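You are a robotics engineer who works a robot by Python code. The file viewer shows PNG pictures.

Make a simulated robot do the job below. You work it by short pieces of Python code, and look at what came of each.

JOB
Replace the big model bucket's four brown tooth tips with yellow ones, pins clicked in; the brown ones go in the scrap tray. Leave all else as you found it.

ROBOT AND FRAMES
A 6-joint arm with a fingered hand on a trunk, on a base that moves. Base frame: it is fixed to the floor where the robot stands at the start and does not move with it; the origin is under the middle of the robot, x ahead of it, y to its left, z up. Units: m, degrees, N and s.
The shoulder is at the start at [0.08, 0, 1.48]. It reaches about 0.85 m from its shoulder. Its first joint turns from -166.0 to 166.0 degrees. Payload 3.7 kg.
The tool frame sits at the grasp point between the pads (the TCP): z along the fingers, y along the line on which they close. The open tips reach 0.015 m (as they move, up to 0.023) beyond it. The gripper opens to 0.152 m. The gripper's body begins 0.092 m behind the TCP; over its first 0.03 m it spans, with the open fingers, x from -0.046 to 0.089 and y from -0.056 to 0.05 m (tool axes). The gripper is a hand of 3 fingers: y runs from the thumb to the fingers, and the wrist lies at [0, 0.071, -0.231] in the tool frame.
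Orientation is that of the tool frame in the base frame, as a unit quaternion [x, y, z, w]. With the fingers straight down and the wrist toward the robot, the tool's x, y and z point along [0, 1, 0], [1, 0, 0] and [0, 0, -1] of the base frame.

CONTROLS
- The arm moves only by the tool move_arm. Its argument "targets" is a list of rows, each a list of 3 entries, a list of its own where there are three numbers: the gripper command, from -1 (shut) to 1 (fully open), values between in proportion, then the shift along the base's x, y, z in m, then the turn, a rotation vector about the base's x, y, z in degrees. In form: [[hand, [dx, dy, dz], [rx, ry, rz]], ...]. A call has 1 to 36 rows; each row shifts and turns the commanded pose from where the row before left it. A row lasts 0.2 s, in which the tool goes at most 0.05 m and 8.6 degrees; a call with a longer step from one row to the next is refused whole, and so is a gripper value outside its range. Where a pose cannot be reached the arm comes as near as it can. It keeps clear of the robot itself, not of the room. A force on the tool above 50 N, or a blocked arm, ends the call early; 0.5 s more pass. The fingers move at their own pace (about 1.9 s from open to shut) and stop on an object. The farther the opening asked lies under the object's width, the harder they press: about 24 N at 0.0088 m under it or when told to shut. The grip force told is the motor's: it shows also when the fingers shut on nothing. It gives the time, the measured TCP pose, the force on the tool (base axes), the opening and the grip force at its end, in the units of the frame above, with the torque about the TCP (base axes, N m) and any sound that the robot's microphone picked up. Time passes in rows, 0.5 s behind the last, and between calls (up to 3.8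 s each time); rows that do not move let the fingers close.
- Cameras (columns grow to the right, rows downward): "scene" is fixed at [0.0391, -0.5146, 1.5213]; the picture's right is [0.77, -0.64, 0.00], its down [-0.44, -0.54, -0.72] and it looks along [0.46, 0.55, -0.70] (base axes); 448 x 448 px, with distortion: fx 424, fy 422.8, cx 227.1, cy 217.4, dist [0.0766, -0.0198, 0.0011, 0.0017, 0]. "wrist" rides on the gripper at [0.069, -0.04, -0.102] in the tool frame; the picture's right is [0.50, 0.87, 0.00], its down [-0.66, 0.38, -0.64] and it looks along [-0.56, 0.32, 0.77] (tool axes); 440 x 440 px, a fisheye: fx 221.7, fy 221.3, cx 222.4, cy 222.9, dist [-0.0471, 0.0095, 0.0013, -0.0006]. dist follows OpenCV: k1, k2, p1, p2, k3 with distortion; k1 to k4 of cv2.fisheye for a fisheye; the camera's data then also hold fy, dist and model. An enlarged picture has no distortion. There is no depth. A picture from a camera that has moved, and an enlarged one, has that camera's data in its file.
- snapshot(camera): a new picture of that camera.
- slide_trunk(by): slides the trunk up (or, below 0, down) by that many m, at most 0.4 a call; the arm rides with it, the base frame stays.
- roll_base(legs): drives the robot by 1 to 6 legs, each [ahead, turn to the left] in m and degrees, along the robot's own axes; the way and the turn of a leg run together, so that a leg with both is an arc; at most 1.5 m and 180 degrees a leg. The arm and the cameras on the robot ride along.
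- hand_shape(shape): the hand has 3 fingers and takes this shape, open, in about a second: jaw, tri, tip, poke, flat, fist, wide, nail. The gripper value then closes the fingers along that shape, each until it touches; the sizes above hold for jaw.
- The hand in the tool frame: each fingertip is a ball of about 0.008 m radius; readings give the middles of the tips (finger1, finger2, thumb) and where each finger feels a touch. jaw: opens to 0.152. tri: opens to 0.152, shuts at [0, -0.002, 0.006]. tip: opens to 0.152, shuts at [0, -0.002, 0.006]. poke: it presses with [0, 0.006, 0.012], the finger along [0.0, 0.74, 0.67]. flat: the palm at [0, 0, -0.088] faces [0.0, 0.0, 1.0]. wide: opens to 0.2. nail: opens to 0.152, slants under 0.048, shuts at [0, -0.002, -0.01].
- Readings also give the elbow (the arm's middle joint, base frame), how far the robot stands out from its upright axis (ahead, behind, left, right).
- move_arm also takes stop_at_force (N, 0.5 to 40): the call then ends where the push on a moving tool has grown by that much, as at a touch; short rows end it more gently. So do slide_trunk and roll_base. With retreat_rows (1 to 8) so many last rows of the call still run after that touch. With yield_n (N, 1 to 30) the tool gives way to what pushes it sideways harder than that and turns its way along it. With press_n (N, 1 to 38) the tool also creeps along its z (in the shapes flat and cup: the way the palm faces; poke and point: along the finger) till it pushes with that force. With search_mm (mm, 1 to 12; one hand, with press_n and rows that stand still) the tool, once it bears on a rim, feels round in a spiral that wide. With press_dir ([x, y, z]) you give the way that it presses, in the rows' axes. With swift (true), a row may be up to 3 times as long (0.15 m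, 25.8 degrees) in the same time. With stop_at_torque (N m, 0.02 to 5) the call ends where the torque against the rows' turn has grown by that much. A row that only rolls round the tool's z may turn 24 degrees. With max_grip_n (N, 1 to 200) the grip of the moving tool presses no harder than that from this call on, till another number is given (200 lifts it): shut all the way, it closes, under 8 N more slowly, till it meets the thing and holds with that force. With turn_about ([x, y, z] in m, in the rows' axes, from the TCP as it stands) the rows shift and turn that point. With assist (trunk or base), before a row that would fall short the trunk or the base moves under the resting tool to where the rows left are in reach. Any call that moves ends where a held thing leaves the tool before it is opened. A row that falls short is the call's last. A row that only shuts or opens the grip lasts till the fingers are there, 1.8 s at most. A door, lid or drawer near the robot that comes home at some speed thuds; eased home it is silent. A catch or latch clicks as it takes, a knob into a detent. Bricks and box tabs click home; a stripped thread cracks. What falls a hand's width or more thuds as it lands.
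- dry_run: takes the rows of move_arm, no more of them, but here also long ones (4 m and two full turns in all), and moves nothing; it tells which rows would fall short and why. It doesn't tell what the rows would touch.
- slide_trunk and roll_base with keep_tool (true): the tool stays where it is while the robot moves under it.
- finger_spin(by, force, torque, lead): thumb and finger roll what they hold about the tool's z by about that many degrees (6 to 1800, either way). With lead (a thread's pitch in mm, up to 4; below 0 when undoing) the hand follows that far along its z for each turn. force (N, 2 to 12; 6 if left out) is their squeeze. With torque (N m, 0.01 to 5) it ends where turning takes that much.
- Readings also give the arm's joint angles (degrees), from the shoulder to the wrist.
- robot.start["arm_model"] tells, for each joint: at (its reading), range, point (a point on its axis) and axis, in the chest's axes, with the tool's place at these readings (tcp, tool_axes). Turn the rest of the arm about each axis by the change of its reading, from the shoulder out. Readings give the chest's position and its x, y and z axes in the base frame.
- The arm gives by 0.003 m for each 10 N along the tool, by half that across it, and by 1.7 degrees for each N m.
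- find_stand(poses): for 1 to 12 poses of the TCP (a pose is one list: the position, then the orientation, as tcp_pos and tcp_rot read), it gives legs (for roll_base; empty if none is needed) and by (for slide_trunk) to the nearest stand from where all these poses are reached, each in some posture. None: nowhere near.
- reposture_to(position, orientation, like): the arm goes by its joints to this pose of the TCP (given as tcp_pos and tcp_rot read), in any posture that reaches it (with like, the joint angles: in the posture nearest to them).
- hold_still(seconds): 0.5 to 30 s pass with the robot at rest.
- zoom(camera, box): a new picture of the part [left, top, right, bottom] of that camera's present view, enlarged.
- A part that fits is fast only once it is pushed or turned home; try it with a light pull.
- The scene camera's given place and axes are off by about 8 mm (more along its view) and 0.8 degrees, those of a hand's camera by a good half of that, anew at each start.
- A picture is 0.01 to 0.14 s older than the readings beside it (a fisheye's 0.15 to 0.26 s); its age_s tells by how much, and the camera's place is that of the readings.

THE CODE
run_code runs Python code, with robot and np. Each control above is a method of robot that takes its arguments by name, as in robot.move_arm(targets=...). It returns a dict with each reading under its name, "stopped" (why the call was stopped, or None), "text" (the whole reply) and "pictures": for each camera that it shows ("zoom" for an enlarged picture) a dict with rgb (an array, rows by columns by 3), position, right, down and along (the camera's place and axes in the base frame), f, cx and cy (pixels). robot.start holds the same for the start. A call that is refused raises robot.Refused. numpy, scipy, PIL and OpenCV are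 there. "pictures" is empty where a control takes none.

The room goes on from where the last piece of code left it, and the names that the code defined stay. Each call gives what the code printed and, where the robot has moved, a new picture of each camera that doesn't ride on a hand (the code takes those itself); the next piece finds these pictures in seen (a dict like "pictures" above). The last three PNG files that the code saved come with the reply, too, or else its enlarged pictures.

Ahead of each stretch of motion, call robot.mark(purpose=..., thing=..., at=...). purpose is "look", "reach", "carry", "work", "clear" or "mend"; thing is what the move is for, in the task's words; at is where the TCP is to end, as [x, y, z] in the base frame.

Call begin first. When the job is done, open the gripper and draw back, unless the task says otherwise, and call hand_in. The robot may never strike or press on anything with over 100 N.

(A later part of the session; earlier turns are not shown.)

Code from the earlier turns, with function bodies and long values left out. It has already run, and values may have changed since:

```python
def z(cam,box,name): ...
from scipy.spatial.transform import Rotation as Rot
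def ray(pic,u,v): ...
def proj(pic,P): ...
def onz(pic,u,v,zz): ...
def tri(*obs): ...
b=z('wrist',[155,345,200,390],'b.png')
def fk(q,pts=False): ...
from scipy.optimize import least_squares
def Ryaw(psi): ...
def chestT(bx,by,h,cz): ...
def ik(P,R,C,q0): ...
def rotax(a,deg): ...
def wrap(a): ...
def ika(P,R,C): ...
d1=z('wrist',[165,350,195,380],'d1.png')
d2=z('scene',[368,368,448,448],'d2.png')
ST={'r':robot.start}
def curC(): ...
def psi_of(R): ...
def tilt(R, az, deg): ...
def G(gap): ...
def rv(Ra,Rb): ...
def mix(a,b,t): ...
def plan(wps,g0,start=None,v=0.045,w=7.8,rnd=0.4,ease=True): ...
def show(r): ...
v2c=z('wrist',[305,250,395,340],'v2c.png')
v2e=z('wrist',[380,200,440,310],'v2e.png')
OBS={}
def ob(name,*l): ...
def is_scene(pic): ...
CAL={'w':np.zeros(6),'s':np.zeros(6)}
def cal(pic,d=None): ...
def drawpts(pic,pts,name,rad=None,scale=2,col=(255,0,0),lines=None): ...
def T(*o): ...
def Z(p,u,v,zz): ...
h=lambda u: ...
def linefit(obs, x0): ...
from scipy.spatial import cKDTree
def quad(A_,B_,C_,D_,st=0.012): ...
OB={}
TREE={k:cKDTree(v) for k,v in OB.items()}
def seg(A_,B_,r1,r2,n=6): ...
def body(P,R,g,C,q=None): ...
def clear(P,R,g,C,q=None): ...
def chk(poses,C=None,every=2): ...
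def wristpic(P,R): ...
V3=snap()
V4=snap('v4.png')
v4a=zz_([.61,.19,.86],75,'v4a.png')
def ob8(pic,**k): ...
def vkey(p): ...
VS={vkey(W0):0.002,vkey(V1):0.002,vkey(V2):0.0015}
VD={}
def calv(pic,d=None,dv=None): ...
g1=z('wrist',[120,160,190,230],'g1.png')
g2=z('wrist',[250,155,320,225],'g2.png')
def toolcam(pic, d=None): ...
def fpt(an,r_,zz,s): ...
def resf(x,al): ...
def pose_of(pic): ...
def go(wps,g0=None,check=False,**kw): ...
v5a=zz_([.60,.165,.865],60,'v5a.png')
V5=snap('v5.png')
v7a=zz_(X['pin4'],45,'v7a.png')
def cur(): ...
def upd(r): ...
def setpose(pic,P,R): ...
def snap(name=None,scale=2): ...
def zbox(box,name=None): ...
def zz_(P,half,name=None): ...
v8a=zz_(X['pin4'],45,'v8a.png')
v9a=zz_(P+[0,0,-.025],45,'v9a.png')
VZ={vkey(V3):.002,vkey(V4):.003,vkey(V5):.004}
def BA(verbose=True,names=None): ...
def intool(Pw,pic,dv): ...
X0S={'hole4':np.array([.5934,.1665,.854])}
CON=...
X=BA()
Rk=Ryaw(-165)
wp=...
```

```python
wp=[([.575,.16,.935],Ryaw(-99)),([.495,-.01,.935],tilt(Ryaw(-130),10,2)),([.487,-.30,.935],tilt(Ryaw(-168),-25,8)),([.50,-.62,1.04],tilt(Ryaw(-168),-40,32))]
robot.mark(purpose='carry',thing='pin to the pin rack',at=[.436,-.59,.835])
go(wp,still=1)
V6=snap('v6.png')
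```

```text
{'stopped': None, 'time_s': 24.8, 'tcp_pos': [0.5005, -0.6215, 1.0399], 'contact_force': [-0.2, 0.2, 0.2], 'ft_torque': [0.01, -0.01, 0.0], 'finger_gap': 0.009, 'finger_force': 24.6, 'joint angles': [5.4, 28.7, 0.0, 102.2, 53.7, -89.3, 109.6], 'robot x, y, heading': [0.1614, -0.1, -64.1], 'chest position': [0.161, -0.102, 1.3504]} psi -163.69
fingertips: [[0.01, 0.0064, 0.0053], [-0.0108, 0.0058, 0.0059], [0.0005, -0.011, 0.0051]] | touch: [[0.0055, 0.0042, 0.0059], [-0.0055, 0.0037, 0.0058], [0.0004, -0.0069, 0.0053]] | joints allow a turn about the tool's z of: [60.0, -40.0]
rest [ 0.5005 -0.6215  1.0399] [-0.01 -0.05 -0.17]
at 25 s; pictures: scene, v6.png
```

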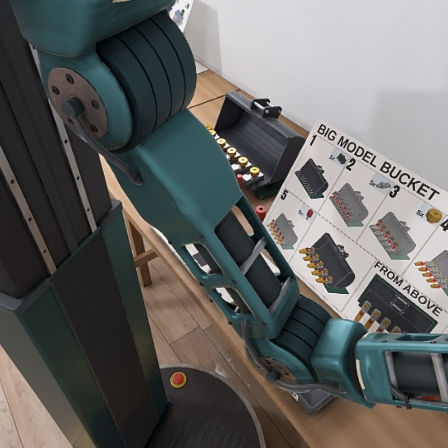

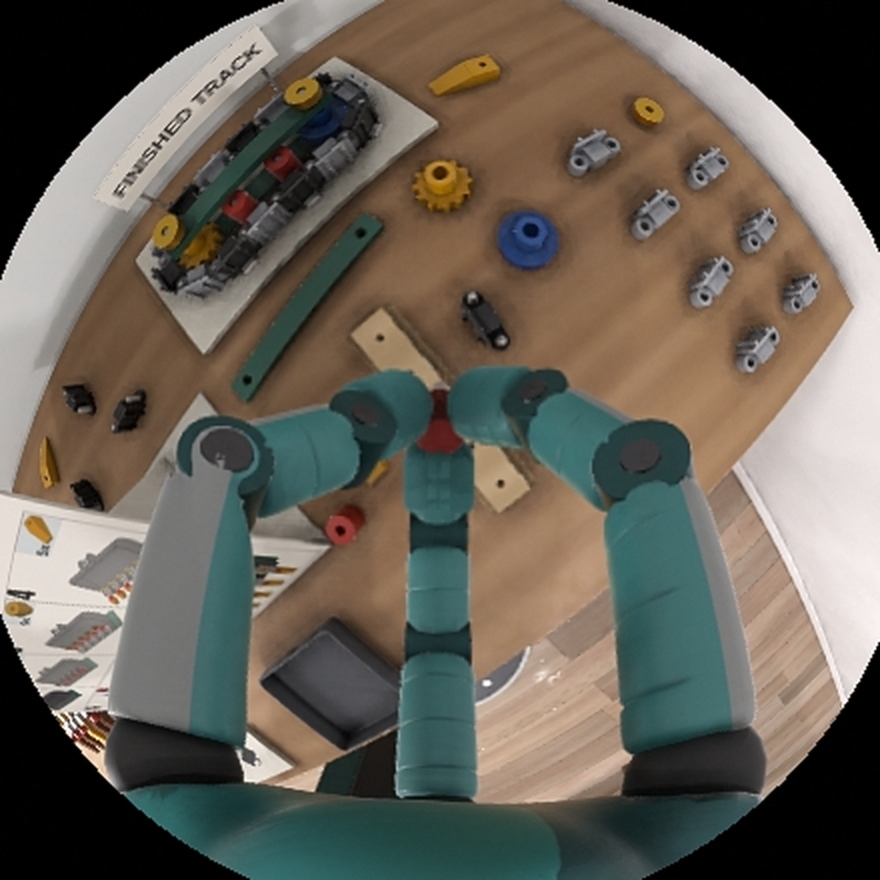

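```python
v6D=zbox([208,14,256,62],'v6D.png');v6r=zbox([158,195,278,275],'v6r.png');v6s=zbox([30,0,230,200],'v6s.png')
```

```text
at 25 s; pictures: v6D.png, v6r.png, v6s.png
```

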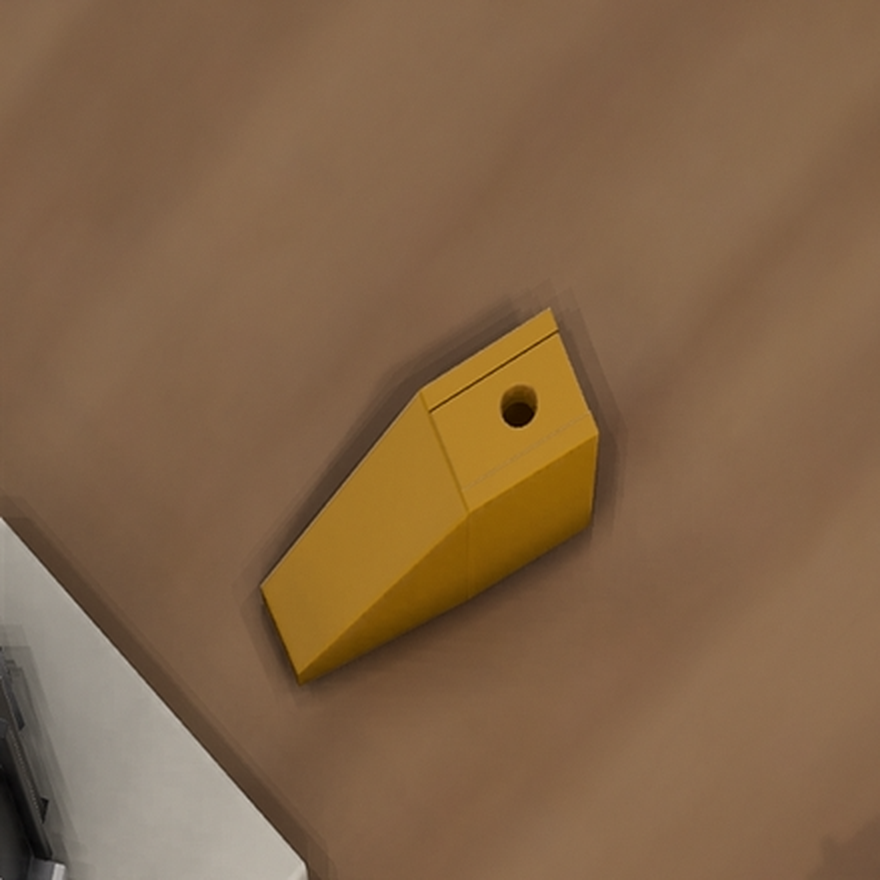

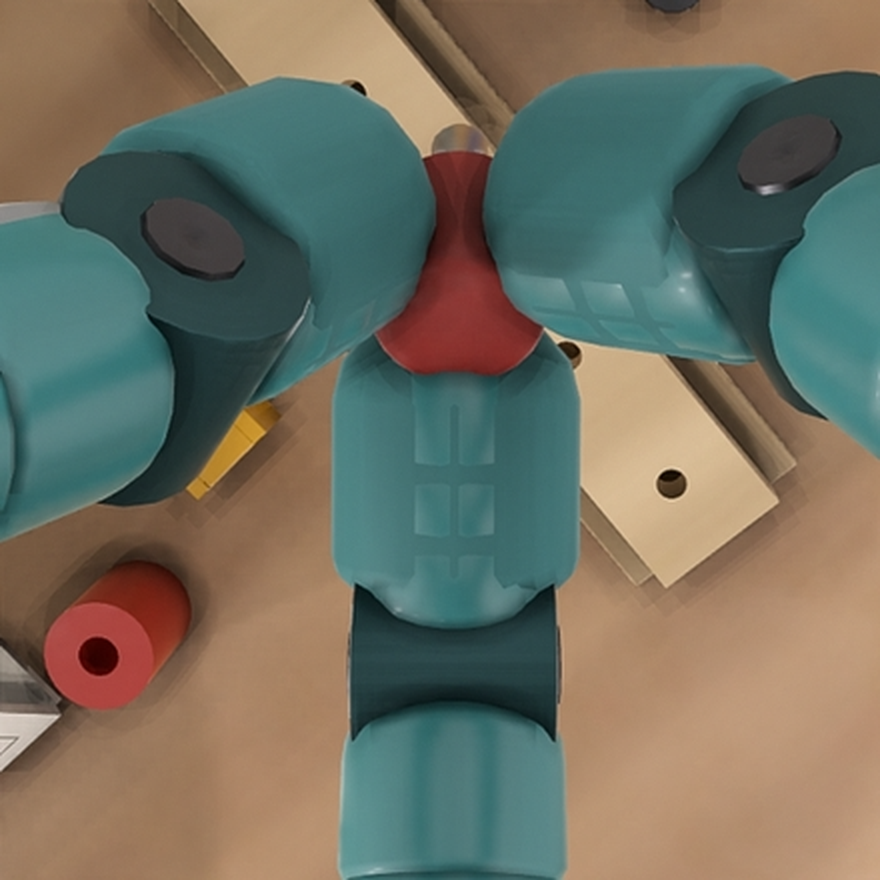

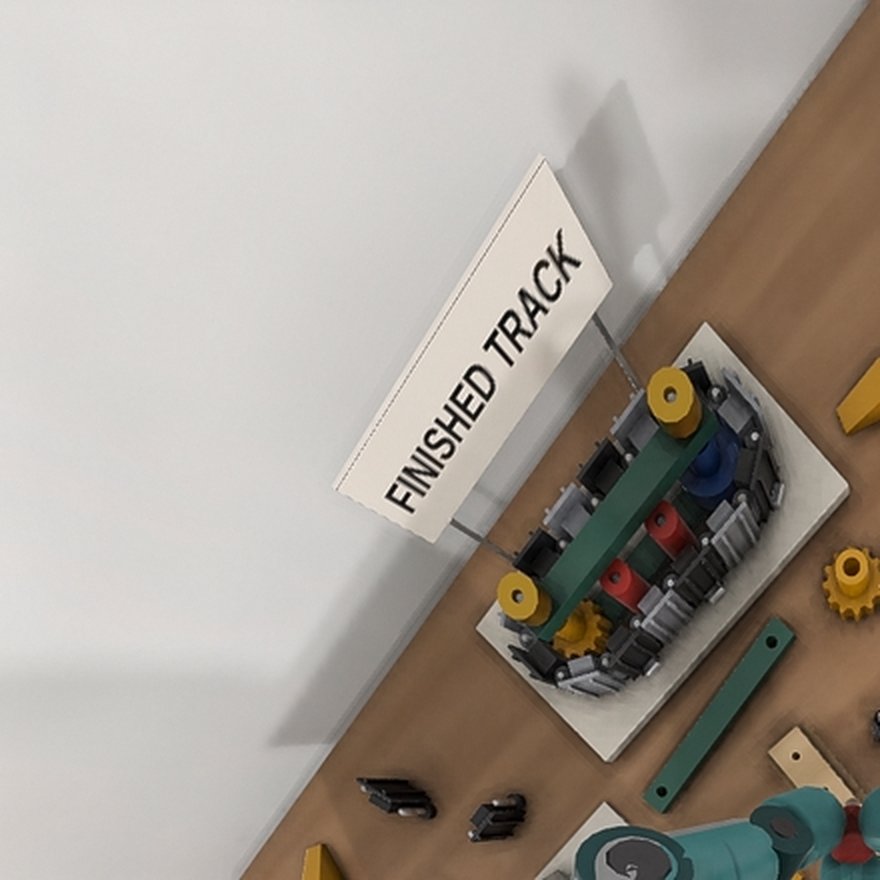

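```python
def Z8(p,u,v,zz): return Z(p,h(u),h(v),zz)
print('rack1',T((v6r,h(672),h(483)),(v2c,115,278),(b,92,157)),Z8(v6r,672,483,.817))
print('roll2',T((v6r,h(99),h(655)),(v2c,61,218),(d2,368,105),(d1,191,187)))
print('rack far',Z8(V6,380,337,.817),'corners',Z8(v6r,667,587,.817),Z8(v6r,779,502,.817))
print('D',[Z8(v6D,*x) for x in((519,405,.816),(550,308,.816),(599,433,.816),(421,390,.816),(469,510,.816),(260,588,.80),(298,680,.80),(592,523,.795))])
print('C',[Z8(v6r,*x) for x in((196,498,.80),(188,488,.80),(263,433,.816),(280,418,.795))],Z(v2c,122,160,.815))
print('gear',Z8(V6,440,173,.84),'blue',Z8(V6,532,228,.84),'track',[Z8(v6s,u,v,.805) for u,v in((707,322),(850,487),(607,761),(477,628))],'nuts',Z8(v6s,671,395,.88),Z8(v6s,517,597,.88),'link',Z8(V6,594,152,.82),Z8(V6,486,320,.82),'nut',Z8(V6,648,110,.82))
print('sign',T((v6s,h(541),h(154)),(v2e,270,164)))
print('corner',Z8(V6,853,306,.796),Z8(V6,565,0,.796))
RK1=T((v6r,h(672),h(483)),(v2c,115,278),(b,92,157))[0]
OB['board2']=np.vstack([quad([.86,-.52,.93],[.85,-.75,.93],[.85,-.75,.98],[.86,-.52,.98]),quad([.74,-.52,.88],[.73,-.77,.88],[.83,-.77,.88],[.84,-.52,.88])]);TREE['board2']=cKDTree(OB['board2'])
Rk=Ryaw(-170)
go([(RK1+[0,0,.09],Rk),(RK1+[0,0,.05],Rk)],check=2)
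```

```text
rack1 (array([ 0.437 , -0.5937,  0.8177]), [0.0027, 0.0032, 0.0029]) [ 0.4362 -0.5962  0.817 ]
roll2 (array([ 0.5026, -0.476 ,  0.8313]), [0.0038, 0.0023, 0.0016, 0.0029])
rack far [ 0.5854 -0.6143  0.817 ] corners [ 0.4201 -0.5782  0.817 ] [ 0.4163 -0.6097  0.817 ]
D [array([ 0.7139, -0.8757,  0.816 ]), array([ 0.7206, -0.8908,  0.816 ]), array([ 0.6987, -0.8822,  0.816 ]), array([ 0.7304, -0.8653,  0.816 ]), array([ 0.7091, -0.8568,  0.816 ]), array([ 0.7424, -0.8289,  0.8   ]), array([ 0.7247, -0.8218,  0.8   ]), array([ 0.7004, -0.8848,  0.795 ])]
C [array([ 0.5114, -0.5113,  0.8   ]), array([ 0.5145, -0.5117,  0.8   ]), array([ 0.5102, -0.5393,  0.816 ]), array([ 0.5101, -0.5387,  0.795 ])] [ 0.5822 -0.5196  0.815 ]
gear [ 0.6401 -0.7428  0.84  ] blue [ 0.5567 -0.7547  0.84  ] track [array([ 0.8555, -0.8049,  0.805 ]), array([ 0.6947, -0.7949,  0.805 ]), array([ 0.711 , -0.4907,  0.805 ]), array([ 0.8702, -0.4987,  0.805 ])] nuts [ 0.774  -0.7265  0.88  ] [ 0.782 -0.565  0.88 ] link [ 0.5731 -0.8611  0.82  ] [ 0.5338 -0.6797  0.82  ] nut [ 0.5719 -0.9499  0.82  ]
sign (array([ 0.8497, -0.7495,  0.9203]), [0.0021, 0.0021])
corner [ 0.2661 -1.0245  0.796 ] [ 0.7483 -1.059   0.796 ]
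0 [ 0.493 -0.618  1.024] psi -165 D 0.443 (24, [5, 29, 101, 52, -91, 111]) [(0.183, 'board', 'finger'), (0.222, 'small', 'finger')]
2 [ 0.466 -0.606  0.967] psi -168 D 0.47 (19, [5, 29, 93, 46, -96, 112]) [(0.172, 'board', 'finger'), (0.178, 'small', 'finger')]
4 [ 0.439 -0.594  0.907] psi -170 D 0.51 (17, [4, 31, 80, 40, -98, 112]) [(0.143, 'small', 'finger'), (0.16, 'board', 'finger')]
6 [ 0.437 -0.594  0.868] psi -170 D 0.529 (22, [4, 30, 73, 39, -93, 107]) [(0.127, 'small', 'finger'), (0.151, 'board', 'finger')]
7 every row is in reach
fingertips at the last pose, as now bent (base frame): [[0.433, -0.603, 0.863], [0.429, -0.584, 0.862], [0.448, -0.591, 0.863]]
at 25 s; pictures: scene
```

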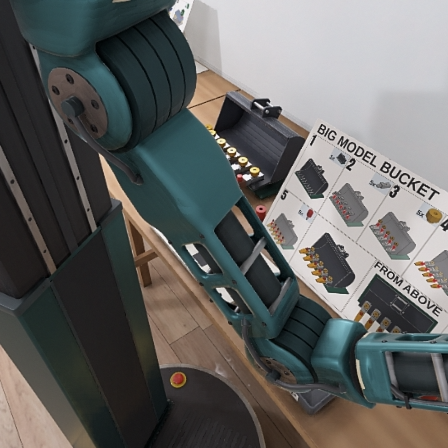

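```python
RK1=np.array([.4362,-.5958,.817])
go([(RK1+[0.003,0,.09],Rk),(RK1+[0,0,.05],Rk)],still=2)
P,R=cur();v10a=zz_(P+[0,0,-.025],45,'v10a.png');V10=snap('v10.png')
```

```text
{'stopped': None, 'time_s': 26.8, 'tcp_pos': [0.4366, -0.5966, 0.8662], 'contact_force': [0.4, -0.9, 0.7], 'ft_torque': [-0.01, -0.01, 0.01], 'finger_gap': 0.0089, 'finger_force': 24.3, 'joint angles': [4.6, 30.5, 0.0, 72.3, 39.3, -92.7, 106.5], 'robot x, y, heading': [0.1614, -0.1001, -64.1], 'chest position': [0.1611, -0.1021, 1.3504]} psi -169.77
mean force: [-0.05, -0.02, -0.28] | fingertips: [[0.01, 0.0064, 0.0053], [-0.0108, 0.0058, 0.0059], [0.0005, -0.011, 0.0051]] | touch: [[0.0062, 0.0047, 0.0058], [-0.005, 0.0038, 0.0056], [0.0003, -0.0069, 0.0059]] | joints allow a turn about the tool's z of: [60.0, -60.0]
rest [ 0.4366 -0.5966  0.8662] [-0.15 -0.18  0.23]
at 27 s; pictures: scene, v10a.png, v10.png
```

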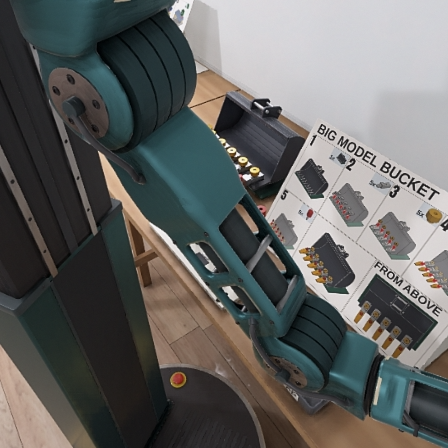

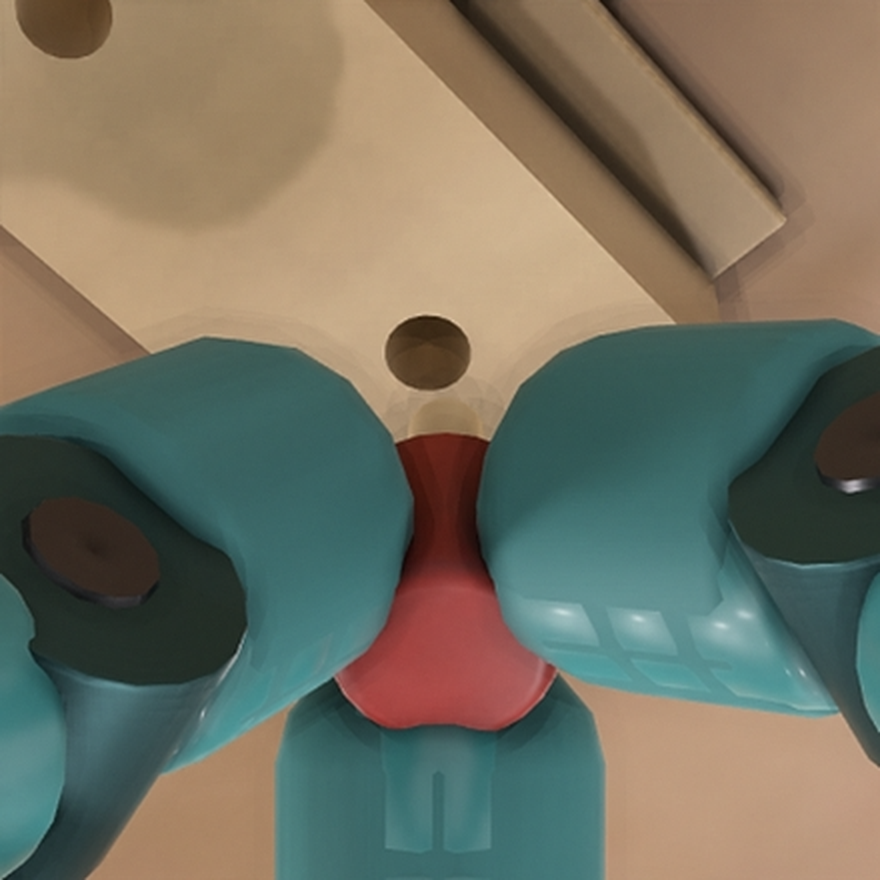

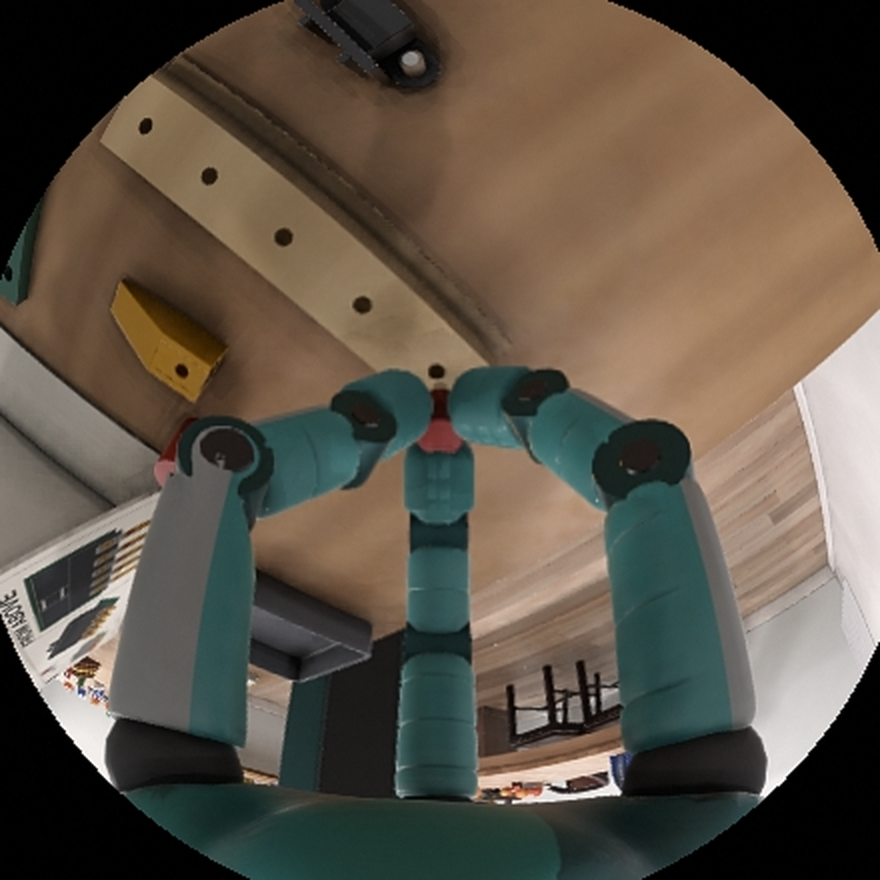

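```python
v10C=zbox([48,132,124,208],'v10C.png')
hp,e=T((v6r,h(672),h(483)),(v10a,h(428),h(352)));print(hp,e)
print(T((V6,h(380),h(337)),(V10,h(146),h(125))),T((v6r,h(567),h(353)),(V10,h(362),h(304))))
P,R=cur()
for zz in(.815,.817,.819,.821): print(zz,R.T@(Z8(v10a,428,352,zz)-P),np.linalg.norm(Z8(v10a,385,352,zz)-Z8(v10a,471,352,zz)),np.linalg.norm(Z8(v10a,428,352,zz)-Z8(V10,146,125,zz)))
def tray_(pic,u,v,zt):
    o,d=ray(toolcam(pic),h(u),h(v));return o+d*(zt-o[2])/d[2]
print('ref hole',tray_(v9a,473,307,.0505),'dia',np.linalg.norm(tray_(v9a,428,307,.0505)-tray_(v9a,518,307,.0505)))
print('pin end',[tray_(v9a,468,482,zt) for zt in(.026,.028,.03,.032)],np.linalg.norm(tray_(v9a,433,485,.028)-tray_(v9a,504,485,.028)))
```

```text
[ 0.4393 -0.5981  0.832 ] [0.0001, 0.0001]
(array([ 0.5838, -0.6112,  0.816 ]), [0.0035, 0.0035]) (array([ 0.4741, -0.603 ,  0.8339]), [0.001, 0.001])
0.815 [-0.007   0.0023  0.0512] 0.006838417541339702 0.15049860090746942
0.817 [-0.006   0.0018  0.0492] 0.006742414236893812 0.1483857783261837
0.819 [-0.0049  0.0012  0.0472] 0.006646410932447922 0.146272955744898
0.821 [-0.0039  0.0007  0.0452] 0.006550407628002033 0.1441601331636122
ref hole [ 0.0017 -0.0005  0.0505] dia 0.006928782469903492
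pin end [array([ 0.0015, -0.0005,  0.026 ]), array([0.0004, 0.0001, 0.028 ]), array([-0.0007,  0.0008,  0.03  ]), array([-0.0018,  0.0014,  0.032 ])] 0.004903417784159065
at 27 s; pictures: v10C.png
```

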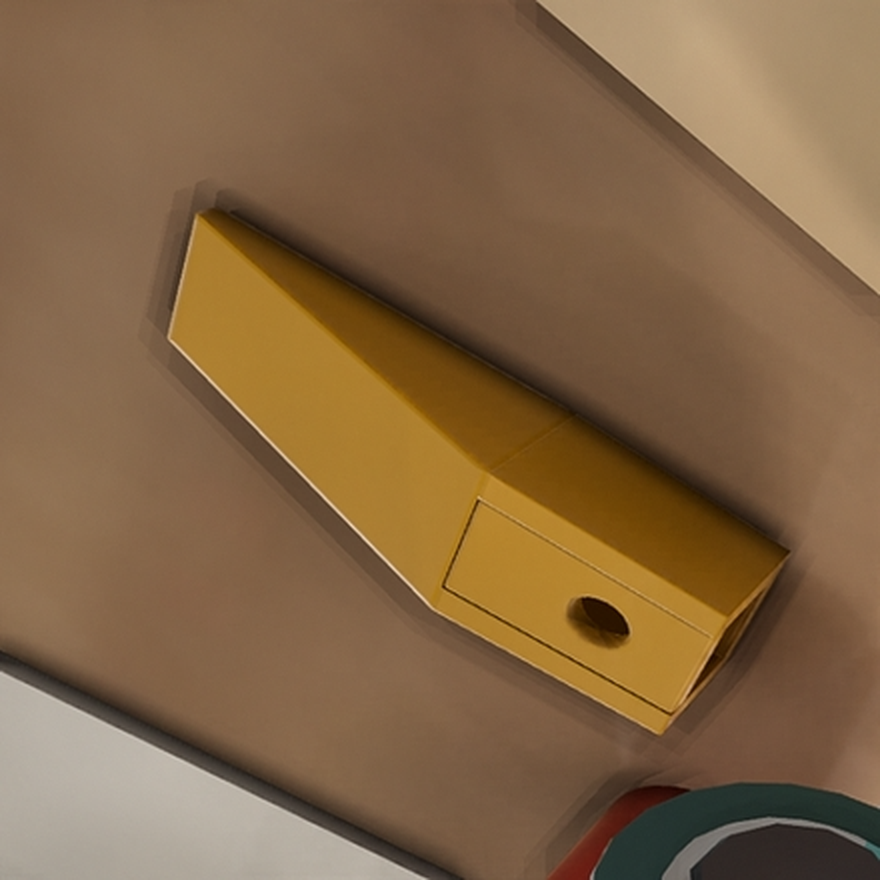

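```python
P,R=cur()
go([(P+R@[-.0078,.0028,.016],R)],still=2)
v11a=zbox([185,160,255,230],'v11a.png');V11=snap()
P,R=cur()
```

```text
{'stopped': None, 'time_s': 27.5, 'tcp_pos': [0.4327, -0.5893, 0.8509], 'contact_force': [-0.5, 0.4, -0.6], 'ft_torque': [0.01, -0.03, 0.03], 'finger_gap': 0.0088, 'finger_force': 23.5, 'joint angles': [4.7, 28.8, 0.0, 71.9, 39.3, -91.1, 105.1], 'robot x, y, heading': [0.1614, -0.1001, -64.1], 'chest position': [0.1609, -0.1019, 1.3504]} psi -169.77
mean force: [-0.45, -0.19, -0.68] | fingertips: [[0.01, 0.0064, 0.0053], [-0.0108, 0.0058, 0.0059], [-0.0005, -0.0114, 0.0052]] | touch: [[0.0058, 0.005, 0.0049], [-0.0051, 0.0044, 0.0057], [0.0, -0.0071, 0.006]] | joints allow a turn about the tool's z of: [60.0, -90.0]
rest [ 0.4327 -0.5893  0.8509] [0. 0. 0.]
at 28 s; pictures: scene, v11a.png
```

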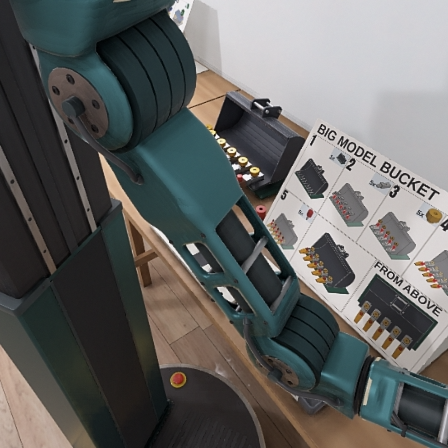

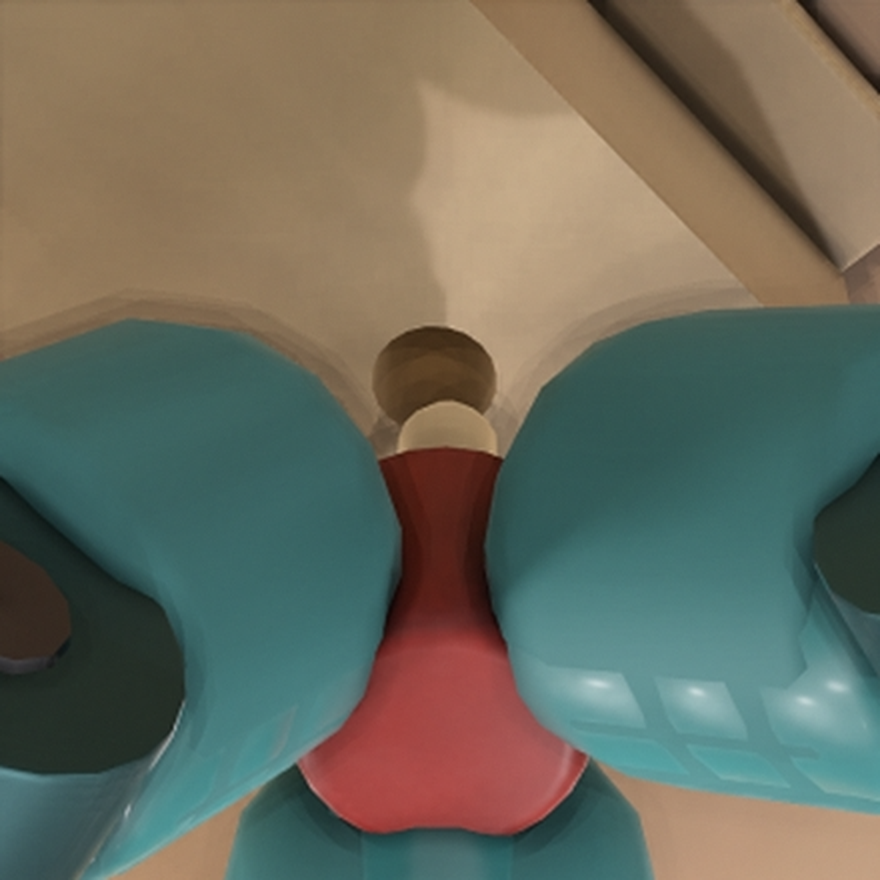

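```python
hp,e=T((v10a,h(428),h(352)),(v11a,h(434),h(378)));print(hp,e,R.T@(hp-P))
hp,e=T((v10a,h(716),h(277)),(v11a,h(845),h(270)));print('foot',hp,e)
for zt in(.034,.036,.038): print(tray_(v11a,434,378,zt),np.linalg.norm(tray_(v11a,372,378,zt)-tray_(v11a,497,378,zt)))
print('pin end',tray_(v11a,448,448,.028),tray_(v11a,448,448,.029))
```

```text
[ 0.4536 -0.6154  0.8704] [0.0006, 0.0006] [ 0.0295 -0.016  -0.0194]
foot [ 0.4084 -0.6004  0.7883] [0.0008, 0.0008]
[ 0.0003 -0.0009  0.034 ] 0.006760102803268767
[-0.0007 -0.0003  0.036 ] 0.006868298529292501
[-0.0018  0.0003  0.038 ] 0.006976494255316224
pin end [0.0003 0.0002 0.028 ] [-0.0003  0.0005  0.029 ]
at 28 s; pictures: none, as the robot has not moved
```

```python
P,R=cur()
r=upd(robot.move_arm(targets=[[-1,(R@[-.0007,-.0005,.003]).tolist(),[0,0,0]]]+[[-1,[0,0,-.004],[0,0,0]]]*3+[[-1,[0,0,-.002],[0,0,0]]]*5,stop_at_force=3));show(r)
v12a=zbox([175,150,265,240],'v12a.png')
```

```text
{'stopped': "stopped in row 7: the force on the tool changed by as much as was asked; the commanded pose now lies on the row's line, as far along as the tool got", 'time_s': 29.4, 'tcp_pos': [0.4323, -0.586, 0.8345], 'contact_force': [-0.2, -0.3, 0.1], 'ft_torque': [0.0, 0.03, -0.02], 'finger_gap': 0.0088, 'finger_force': 23.7, 'joint angles': [4.8, 28.5, 0.0, 68.9, 39.3, -88.5, 102.9], 'robot x, y, heading': [0.1614, -0.1001, -64.1], 'chest position': [0.1609, -0.1019, 1.3504]} psi -169.77
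fingertips: [[0.01, 0.0064, 0.0053], [-0.0108, 0.0058, 0.0059], [-0.0005, -0.0114, 0.0052]] | touch: [[0.0059, 0.0038, 0.0047], [-0.0047, 0.0038, 0.0059], [-0.0004, -0.0067, 0.0061]] | joints allow a turn about the tool's z of: [60.0, -70.0] | stopped in row 7: the force on the tool changed by as much as was asked; the commanded pose now lies on the row's line, as far along as the tool got
at 29 s; pictures: scene, v12a.png
```

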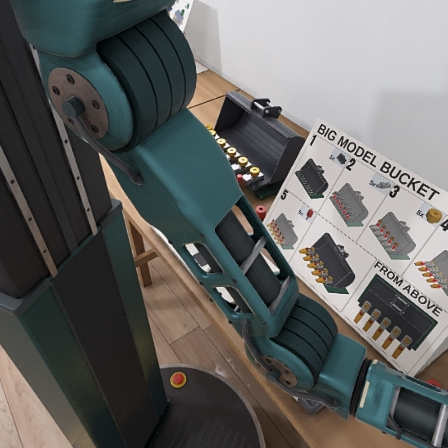

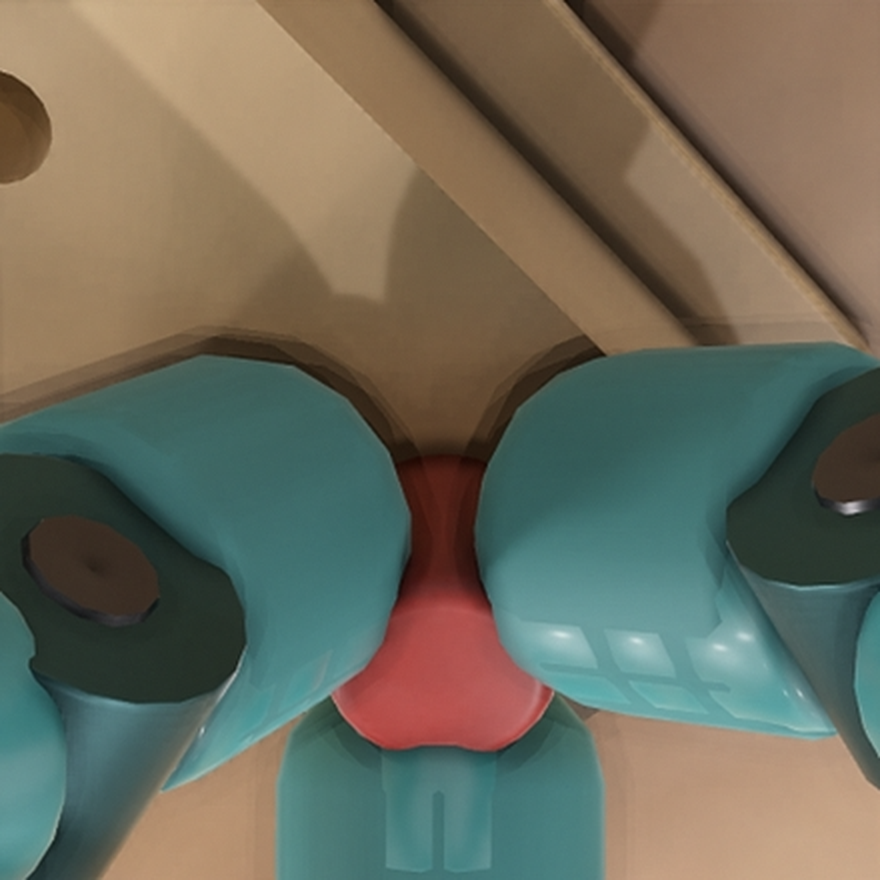

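```python
PRACK=cur()
def onplane(pic,u,v,an,s):
    o,d=ray(toolcam(pic),u,v);e=np.array([np.cos(np.radians(an)),np.sin(np.radians(an)),0]);t=np.array([-e[1],e[0],0]);p=o+d*(s-o@t)/(d@t);return round(p@e,4),round(p[2],4)
print('thumb r=.032',onplane(g1,169,207,270,.0083),'knuckle',onplane(V4,h(147),h(430),270,.011),'f1',onplane(g2,322,175,30,-.0083),onplane(V4,h(717),h(438),30,-.011))
print('thumb r=.0255',onplane(V5,h(311),h(395),270,.0083),onplane(V5,h(160),h(432),270,.011),'f1',onplane(V5,h(574),h(376),30,-.0083))
print('thumb r=.012',onplane(v9a,h(115),h(597),270,.0083))
# tip model
TP=dict(xr=.011,xm=-.016,xp=-.053,w=.0115,wp=.009,H=.0215,zp=-.018)
def tippts(t=None):
    t=t or TP;o={'hole':[0,0,0]}
    for s,n in((1,'L'),(-1,'R')):
        o['rt'+n]=[t['xr'],s*t['w'],0];o['rb'+n]=[t['xr'],s*t['w'],-t['H']];o['mt'+n]=[t['xm'],s*t['w'],0];o['mb'+n]=[t['xm'],s*t['w'],-t['H']];o['pt'+n]=[t['xp'],s*t['wp'],t['zp']]
    return {k:np.array(v,float) for k,v in o.items()}
VIEWS=[(v10C,dict(hole=(599,622),rtL=(723,617),rtR=(660,735),mtL=(489,473),mtR=(434,608),ptL=(198,213),ptR=(168,338),rbL=(790,550),mbL=(571,413)),[.523,-.527,.815,187]),
 (v6D,dict(hole=(519,405),rtL=(550,308),rtR=(599,433),mtL=(421,390),mtR=(469,510),ptL=(260,588),ptR=(298,680),rbR=(592,523),mbR=(469,598)),[.714,-.876,.815,249]),
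 (v9a,dict(hole=(473,307),rtL=(415,116),rtR=(677,263),rbL=(428,18)),[.593,.167,.8525,-5.6]),
 (v7a,dict(rtL=(409,114),ptL=(77,622),ptR=(274,696),mtL=(236,428)),[.593,.167,.8525,-5.6]),
 (v5a,dict(rtL=(380,355),rtR=(557,455),mtL=(272,548),mtR=(440,628),ptR=(301,749),rbL=(389,296)),[.593,.167,.8525,-5.6])]
keys=['xr','xm','xp','w','wp','H','zp']
def rest(x):
    t=dict(zip(keys,x[:7]));M=tippts(t);o=[]
    for i,(pic,pts,_) in enumerate(VIEWS):
        p=x[7+6*i:13+6*i];R=Rot.from_euler('ZYX',p[3:]).as_matrix();q=calv(pic)
        for n,(u,v) in pts.items(): o+=list(proj(q,p[:3]+R@M[n])-[h(u),h(v)])
        o+=list(p[4:]/.005)
        if i>=2: o+=[(p[2]-.8525)/.0003,(p[3]+.098)/.01]
    return np.array(o)
x0=np.r_[[TP[k] for k in keys],np.concatenate([np.r_[v[2][:3],np.radians(v[2][3]),0,0] for v in VIEWS])]
rr=least_squares(rest,x0,x_scale=.001,loss='soft_l1');print(dict(zip(keys,rr.x[:7].round(4))));print(rr.fun.round(1))
for p in rr.x[7:].reshape(-1,6): print(p[:3],np.degrees(p[3:]).round(1))
```

```text
thumb r=.032 (np.float64(0.0428), np.float64(-0.0125)) knuckle (np.float64(0.0611), np.float64(-0.0439)) f1 (np.float64(0.0491), np.float64(-0.0074)) (np.float64(0.0588), np.float64(-0.0433))
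thumb r=.0255 (np.float64(0.0367), np.float64(-0.0133)) (np.float64(0.0588), np.float64(-0.043)) f1 (np.float64(0.0401), np.float64(-0.0071))
thumb r=.012 (np.float64(0.0236), np.float64(-0.0114))
{'xr': np.float64(0.0113), 'xm': np.float64(-0.0156), 'xp': np.float64(-0.0529), 'w': np.float64(0.0114), 'wp': np.float64(0.009), 'H': np.float64(0.0178), 'zp': np.float64(-0.016)}
[-0.7  0.6  1.7 -0.5  0.4 -0.5 -2.   0.1 -1.2  0.8  0.1 -0.7  1.5 -0.  -0.5 -0.2  0.8  0.6  1.  -0.1  0.4 -0.4  0.3  0.1 -0.  -0.7 -0.2 -0.3  0.2
  0.3  0.4  1.  -0.1 -0.8 -0.9  1.  -0.3  0.2 -0.2  0.2  0.1  0.2  1.4 -0.6 -0.2 -0.7 -1.5  2.  -1.  -0.3  0.2 -0.8  0.8  0.3  0.2  0.1  0.2  1.2
 -8.6 -1.7 -1.   0.7 -0.3  0.5  0.3  0.2 -0.1 -0.2  0.9 -1.  -0.4  0.4 -0.   0.4 -0.6  0.  -0.4  0.   0.   0.1]
[ 0.5186 -0.5251  0.8172] [179.1   0.3  -0. ]
[ 0.7095 -0.8709  0.8232] [248.5  -0.1   0. ]
[0.5929 0.1673 0.8526] [-6.1 -0.3 -0.1]
[0.5925 0.1672 0.8524] [-5.3 -0.3  0.2]
[0.5931 0.1674 0.8525] [-5.6 -0.1  0. ]
at 29 s; pictures: none, as the robot has not moved
```

```python
TP=dict(zip(keys,rr.x[:7]));TM=tippts()
CPOSE=rr.x[7:13].copy();DPOSE=rr.x[13:19].copy()
robot.mark(purpose='clear',thing='pin in the rack',at=(PRACK[0]+[0,0,.09]).tolist())
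r=upd(robot.move_arm(targets=[[G(.028),[0,0,0],[0,0,0]]]));ST['g']=G(.028);show(r)
v13a=zbox([175,150,265,240],'v13a.png')
r=upd(robot.slide_trunk(by=.09));show(r)
def Rz(a): return Rot.from_euler('z',a,degrees=True).as_matrix()
def gripof(hole,yaw,typ=-1,dz=0):
    # typ -1: camera on the socket side, +1: camera on the point side
    return np.array(hole)+Rz(yaw)@[-.0135,typ*.008,-.0008+dz],Ryaw(yaw+typ*91.7)
H4=np.array([.5929,.1673,.8525]);YB=-5.6
G4,RG=gripof(H4,YB)
wp=[([.45,-.32,.935],Ryaw(-160),G(.036)),([.475,-.02,.935],Ryaw(-125),G(.044)),(G4+[-.01,0,.075],RG),(G4+[0,0,.04],RG)]
go(wp,check=2)
```

```text
{'stopped': None, 'time_s': 30.8, 'tcp_pos': [0.4325, -0.586, 0.8347], 'contact_force': [0.2, 0.5, 0.7], 'ft_torque': [0.01, -0.02, 0.02], 'finger_gap': 0.0284, 'finger_force': 0.0, 'joint angles': [4.8, 28.5, 0.0, 68.9, 39.3, -88.6, 102.9], 'robot x, y, heading': [0.1614, -0.1001, -64.1], 'chest position': [0.1609, -0.1019, 1.3504]} psi -169.77
mean force: [0.22, -0.04, 1.18] | fingertips: [[0.0196, 0.0104, 0.0063], [-0.0196, 0.0106, 0.0053], [-0.0003, -0.0217, 0.0055]] | touch: [-, [-0.0174, 0.0108, 0.0153], [0.002, -0.0242, 0.0155]] | joints allow a turn about the tool's z of: [60.0, -70.0]
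{'stopped': None, 'time_s': 32.5, 'tcp_pos': [0.4311, -0.5872, 0.9241], 'contact_force': [-0.4, -0.5, -0.1], 'ft_torque': [-0.01, 0.0, 0.02], 'finger_gap': 0.0277, 'finger_force': 0.1, 'joint angles': [4.8, 28.5, 0.0, 68.9, 39.3, -88.6, 102.9], 'robot x, y, heading': [0.1614, -0.1001, -64.1], 'chest position': [0.1615, -0.1013, 1.4387]} psi -169.77
fingertips: [[0.0196, 0.0104, 0.0063], [-0.0196, 0.0106, 0.0053], [-0.0003, -0.0217, 0.0055]]
0 [ 0.433 -0.563  0.925] psi -169 D 0.52 (24, [3, 24, 76, 39, -91, 105]) [(0.124, 'small', 'finger'), (0.138, 'board', 'finger')]
2 [ 0.439 -0.477  0.929] psi -166 D 0.46 (20, [-3, 12, 96, 39, -95, 112]) [(0.084, 'board', 'finger'), (0.087, 'small', 'finger')]
4 [ 0.445 -0.391  0.932] psi -162 D 0.408 (20, [-11, 1, 110, 37, -95, 118]) [(0.08, 'board', 'finger'), (0.112, 'small', 'finger')]
6 [ 0.452 -0.305  0.934] psi -157 D 0.37 (23, [-24, -7, 120, 35, -92, 124]) [(0.08, 'board', 'finger'), (0.164, 'small', 'finger')]
8 [ 0.458 -0.218  0.935] psi -148 D 0.35 (22, [-42, -12, 125, 31, -87, 131]) [(0.078, 'board', 'cam'), (0.149, 'stand', 'finger')]
10 [ 0.466 -0.132  0.935] psi -138 D 0.349 (22, [-63, -12, 125, 27, -82, 140]) [(0.07, 'board', 'cam'), (0.078, 'stand', 'finger')]
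12 [ 0.477 -0.047  0.935] psi -128 D 0.369 (25, [-81, -7, 120, 22, -79, 147]) [(0.054, 'stand', 'finger'), (0.062, 'board', 'cam')]
14 [0.504 0.035 0.932] psi -116 D 0.417 (26, [-92, 3, 108, 23, -78, 146]) [(0.061, 'board', 'finger'), (0.079, 'stand', 'finger')]
16 [0.544 0.112 0.929] psi -105 D 0.483 (34, [-98, 17, 89, 26, -75, 138]) [(0.092, 'stand', 'finger'), (0.093, 'bucket', 'cam')]
18 [0.575 0.161 0.904] psi -97 D 0.547 (45, [-100, 28, 66, 31, -67, 127]) [(0.052, 'bucket', 'cam'), (0.113, 'board', 'palm')]
19 [0.579 0.161 0.892] psi -97 D 0.556 (47, [-99, 29, 61, 32, -64, 125]) [(0.044, 'bucket', 'cam'), (0.106, 'board', 'palm')]
20 every row is in reach
fingertips at the last pose, as now bent (base frame): [[0.598, 0.147, 0.885], [0.558, 0.152, 0.886], [0.582, 0.182, 0.885]]
at 32 s; pictures: scene, v13a.png
```

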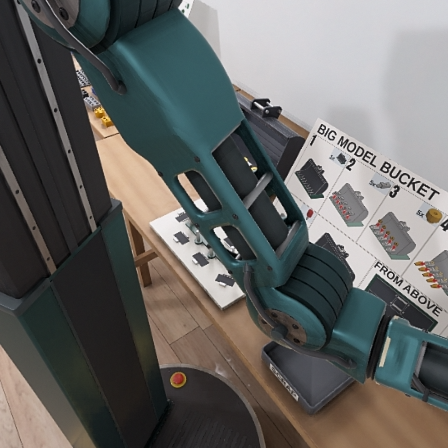

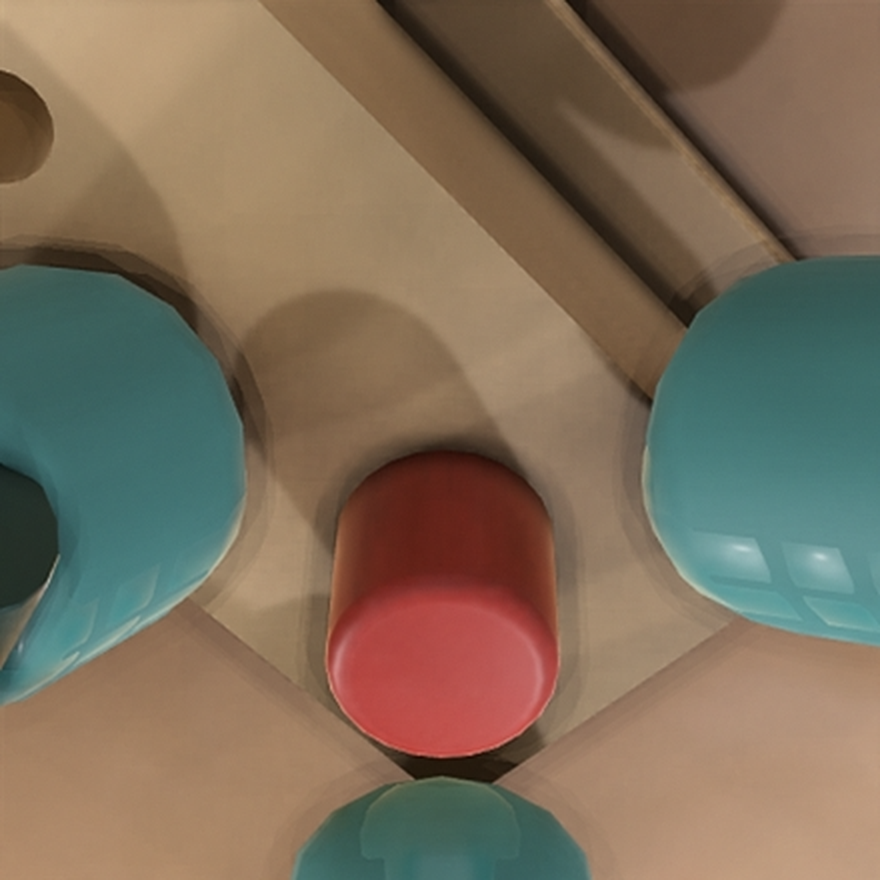

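```python
robot.mark(purpose='reach',thing='brown tip of the fourth tooth',at=G4.tolist())
wp=[([.45,-.32,.935],Ryaw(-160),G(.036)),([.475,-.02,.935],Ryaw(-125),G(.044)),(G4+[-.01,0,.075],RG),(G4+[0,0,.03],RG)]
go(wp,still=2)
def drawtip(pic,Tt,name,scale=2,extra=None):
    # Tt: tip pose (p,R) in the tool frame
    q=toolcam(pic);W={k:Tt[0]+Tt[1]@v for k,v in TM.items()}
    E=[('rtL','rtR'),('mtL','mtR'),('ptL','ptR'),('rtL','mtL'),('rtR','mtR'),('mtL','ptL'),('mtR','ptR'),('rtL','rbL'),('rtR','rbR'),('rbL','rbR')]
    return drawpts(q,[W['hole']]+(extra or []),name,None,scale,(0,255,0),[(W[a_],W[b_]) for a_,b_ in E])
def totool(p,R,tcp=None):
    P,Rt=tcp or cur();return Rt.T@(np.array(p)-P),Rt.T@R
v14a=zz_(H4+[-.012,0,0],62,'v14a.png')
```

```text
{'stopped': None, 'time_s': 36.9, 'tcp_pos': [0.5785, 0.1595, 0.8814], 'contact_force': [-0.5, 0.2, -0.2], 'ft_torque': [0.01, 0.0, 0.0], 'finger_gap': 0.0417, 'finger_force': 0.1, 'joint angles': [-99.2, 28.9, 0.0, 58.9, 32.4, -62.5, 123.7], 'robot x, y, heading': [0.1614, -0.1001, -64.1], 'chest position': [0.1618, -0.1007, 1.4386]} psi -97.45
mean force: [0.92, 0.09, -0.35] | fingertips: [[0.0262, 0.0149, 0.0075], [-0.0256, 0.0147, 0.0052], [-0.0006, -0.0298, 0.0074]] | joints allow a turn about the tool's z of: [30.0, -40.0]
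rest [0.5785 0.1595 0.8814] [ 0.11 -0.01 -0.15]
at 37 s; pictures: scene, v14a.png
```

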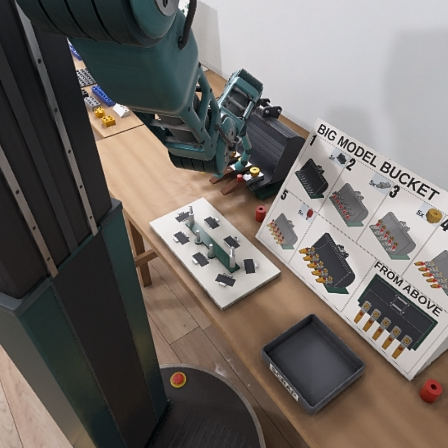

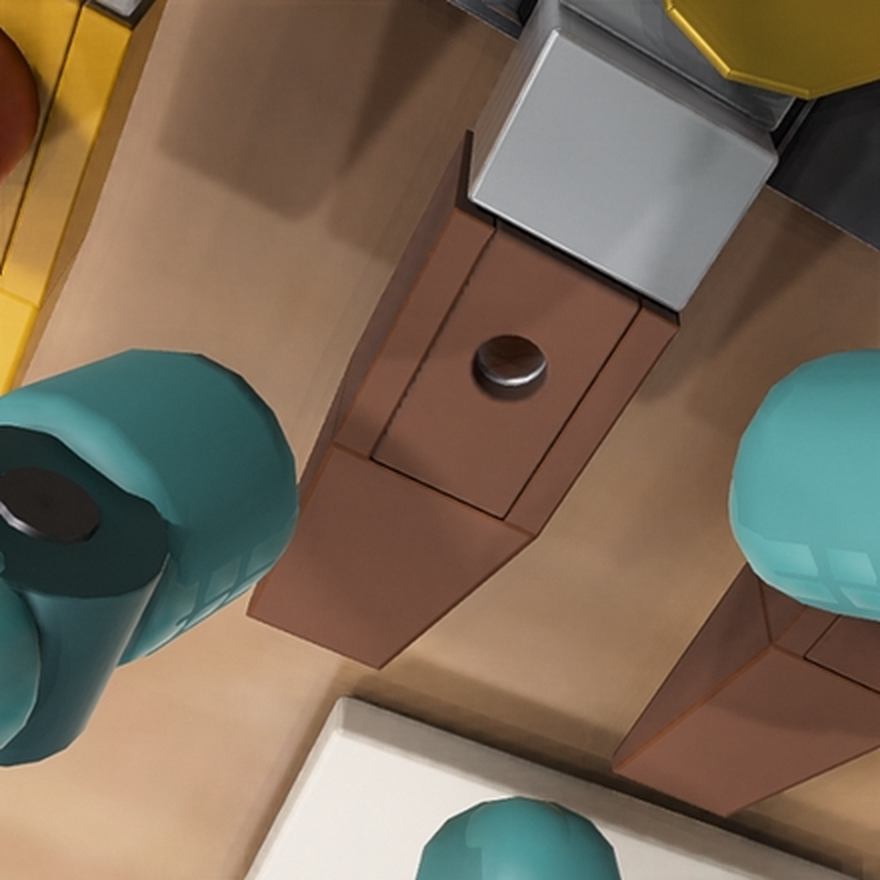

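```python
FLIP=np.diag([1.,-1,-1])
def fittip(obs,p0,R0,tiltsd=.02,zsd=.01,M=None,quiet=False):
    # obs: list of (pic,{name:(u,v) in 880 px}); pose in the tool frame
    M=M or TM
    def res(x):
        R=Rot.from_rotvec(x[3:]).as_matrix()@R0;o=[]
        for pic,pts in obs:
            q=toolcam(pic)
            for n,(u,v) in pts.items(): o+=list((proj(q,x[:3]+R@M[n])-[h(u),h(v)])/0.8)
        return np.r_[o,x[3:5]/tiltsd,(x[2]-p0[2])/zsd]
    rr=least_squares(res,np.r_[p0,0,0,0],x_scale=.001,loss='soft_l1',f_scale=2)
    R=Rot.from_rotvec(rr.x[3:]).as_matrix()@R0;sd=np.sqrt(np.diag(np.linalg.inv(rr.jac.T@rr.jac)))
    if not quiet: print('pos mm',(rr.x[:3]*1000).round(2),'ypr',Rot.from_matrix(FLIP@R).as_euler('ZYX',degrees=True).round(2),'sd',(sd[:3]*1000).round(2),np.degrees(sd[3:]).round(2),'res',rr.fun.round(1))
    return rr.x[:3],R
p0,R0=totool(H4,Rz(YB));print(p0*1000)
F14=fittip([(v14a,dict(hole=(510,369),rtL=(456,206),rtR=(681,325),mtL=(331,441),mtR=(534,538),ptL=(247,615),ptR=(379,669),rbL=(469,129)))],p0,R0)
P,R=cur();print(P+R@F14[0],Rot.from_matrix(R@F14[1]).as_euler('ZYX',degrees=True))
```

```text
[13.2704 -9.5442 28.9174]
pos mm [14.22 -9.18 28.56] ypr [ 1.55 -1.9  -0.3 ] sd [0.22 0.12 0.51] [0.37 0.26 0.15] res [ 0.2 -0.6 -0.1 -0.9 -0.8  0.5  0.3  0.6  1.4  0.2 -0.9 -1.   0.3  0.5 -0.3  0.6 -0.1  1.7 -0. ]
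[0.5938 0.1668 0.8529] [-5.9024 -1.898  -0.1845]
at 37 s; pictures: none, as the robot has not moved
```

```python
P,R=cur()
r=go([(P+R@[.0007,-.0012,.012],R),(P+R@[.0007,-.0012,.0294],R)],v=.006,stop_at_force=3,still=1)
if not r['stopped']:
    r=upd(robot.move_arm(targets=[[-1,[0,0,0],[0,0,0]]]));ST['g']=-1;show(r)
HB=[150,135,290,275]
v15a=zbox(HB,'v15a.png')
```

```text
{'stopped': None, 'time_s': 38.9, 'tcp_pos': [0.5799, 0.1629, 0.8532], 'contact_force': [0.0, -0.5, 0.8], 'ft_torque': [0.0, 0.01, -0.01], 'finger_gap': 0.0417, 'finger_force': 0.0, 'joint angles': [-99.4, 31.4, 0.0, 48.0, 35.2, -55.4, 118.5], 'robot x, y, heading': [0.1614, -0.1001, -64.1], 'chest position': [0.162, -0.1007, 1.4386]} psi -97.45
fingertips: [[0.0262, 0.0149, 0.0075], [-0.0256, 0.0147, 0.0052], [-0.0006, -0.0298, 0.0074]] | joints allow a turn about the tool's z of: [30.0, -30.0]
rest [0.5799 0.1629 0.8532] [0. 0. 0.]
{'stopped': None, 'time_s': 40.2, 'tcp_pos': [0.5789, 0.1603, 0.851], 'contact_force': [-0.7, -6.8, 1.3], 'ft_torque': [0.01, -0.02, -0.06], 'finger_gap': 0.029, 'finger_force': 23.8, 'joint angles': [-99.3, 31.2, 0.0, 48.2, 35.0, -55.5, 118.6], 'robot x, y, heading': [0.1614, -0.1001, -64.2], 'chest position': [0.1615, -0.1016, 1.4381]} psi -97.57
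mean force: [-0.01, -1.67, 0.17] | fingertips: [[0.0136, 0.007, 0.0025], [-0.0117, 0.008, 0.0017], [0.0001, -0.0256, 0.0067]] | touch: [[0.0135, 0.0022, 0.0084], [-0.0113, 0.0011, 0.0061], [-0.0003, -0.0211, 0.0072]] | joints allow a turn about the tool's z of: [30.0, -30.0]
at 40 s; pictures: scene, v15a.png
```

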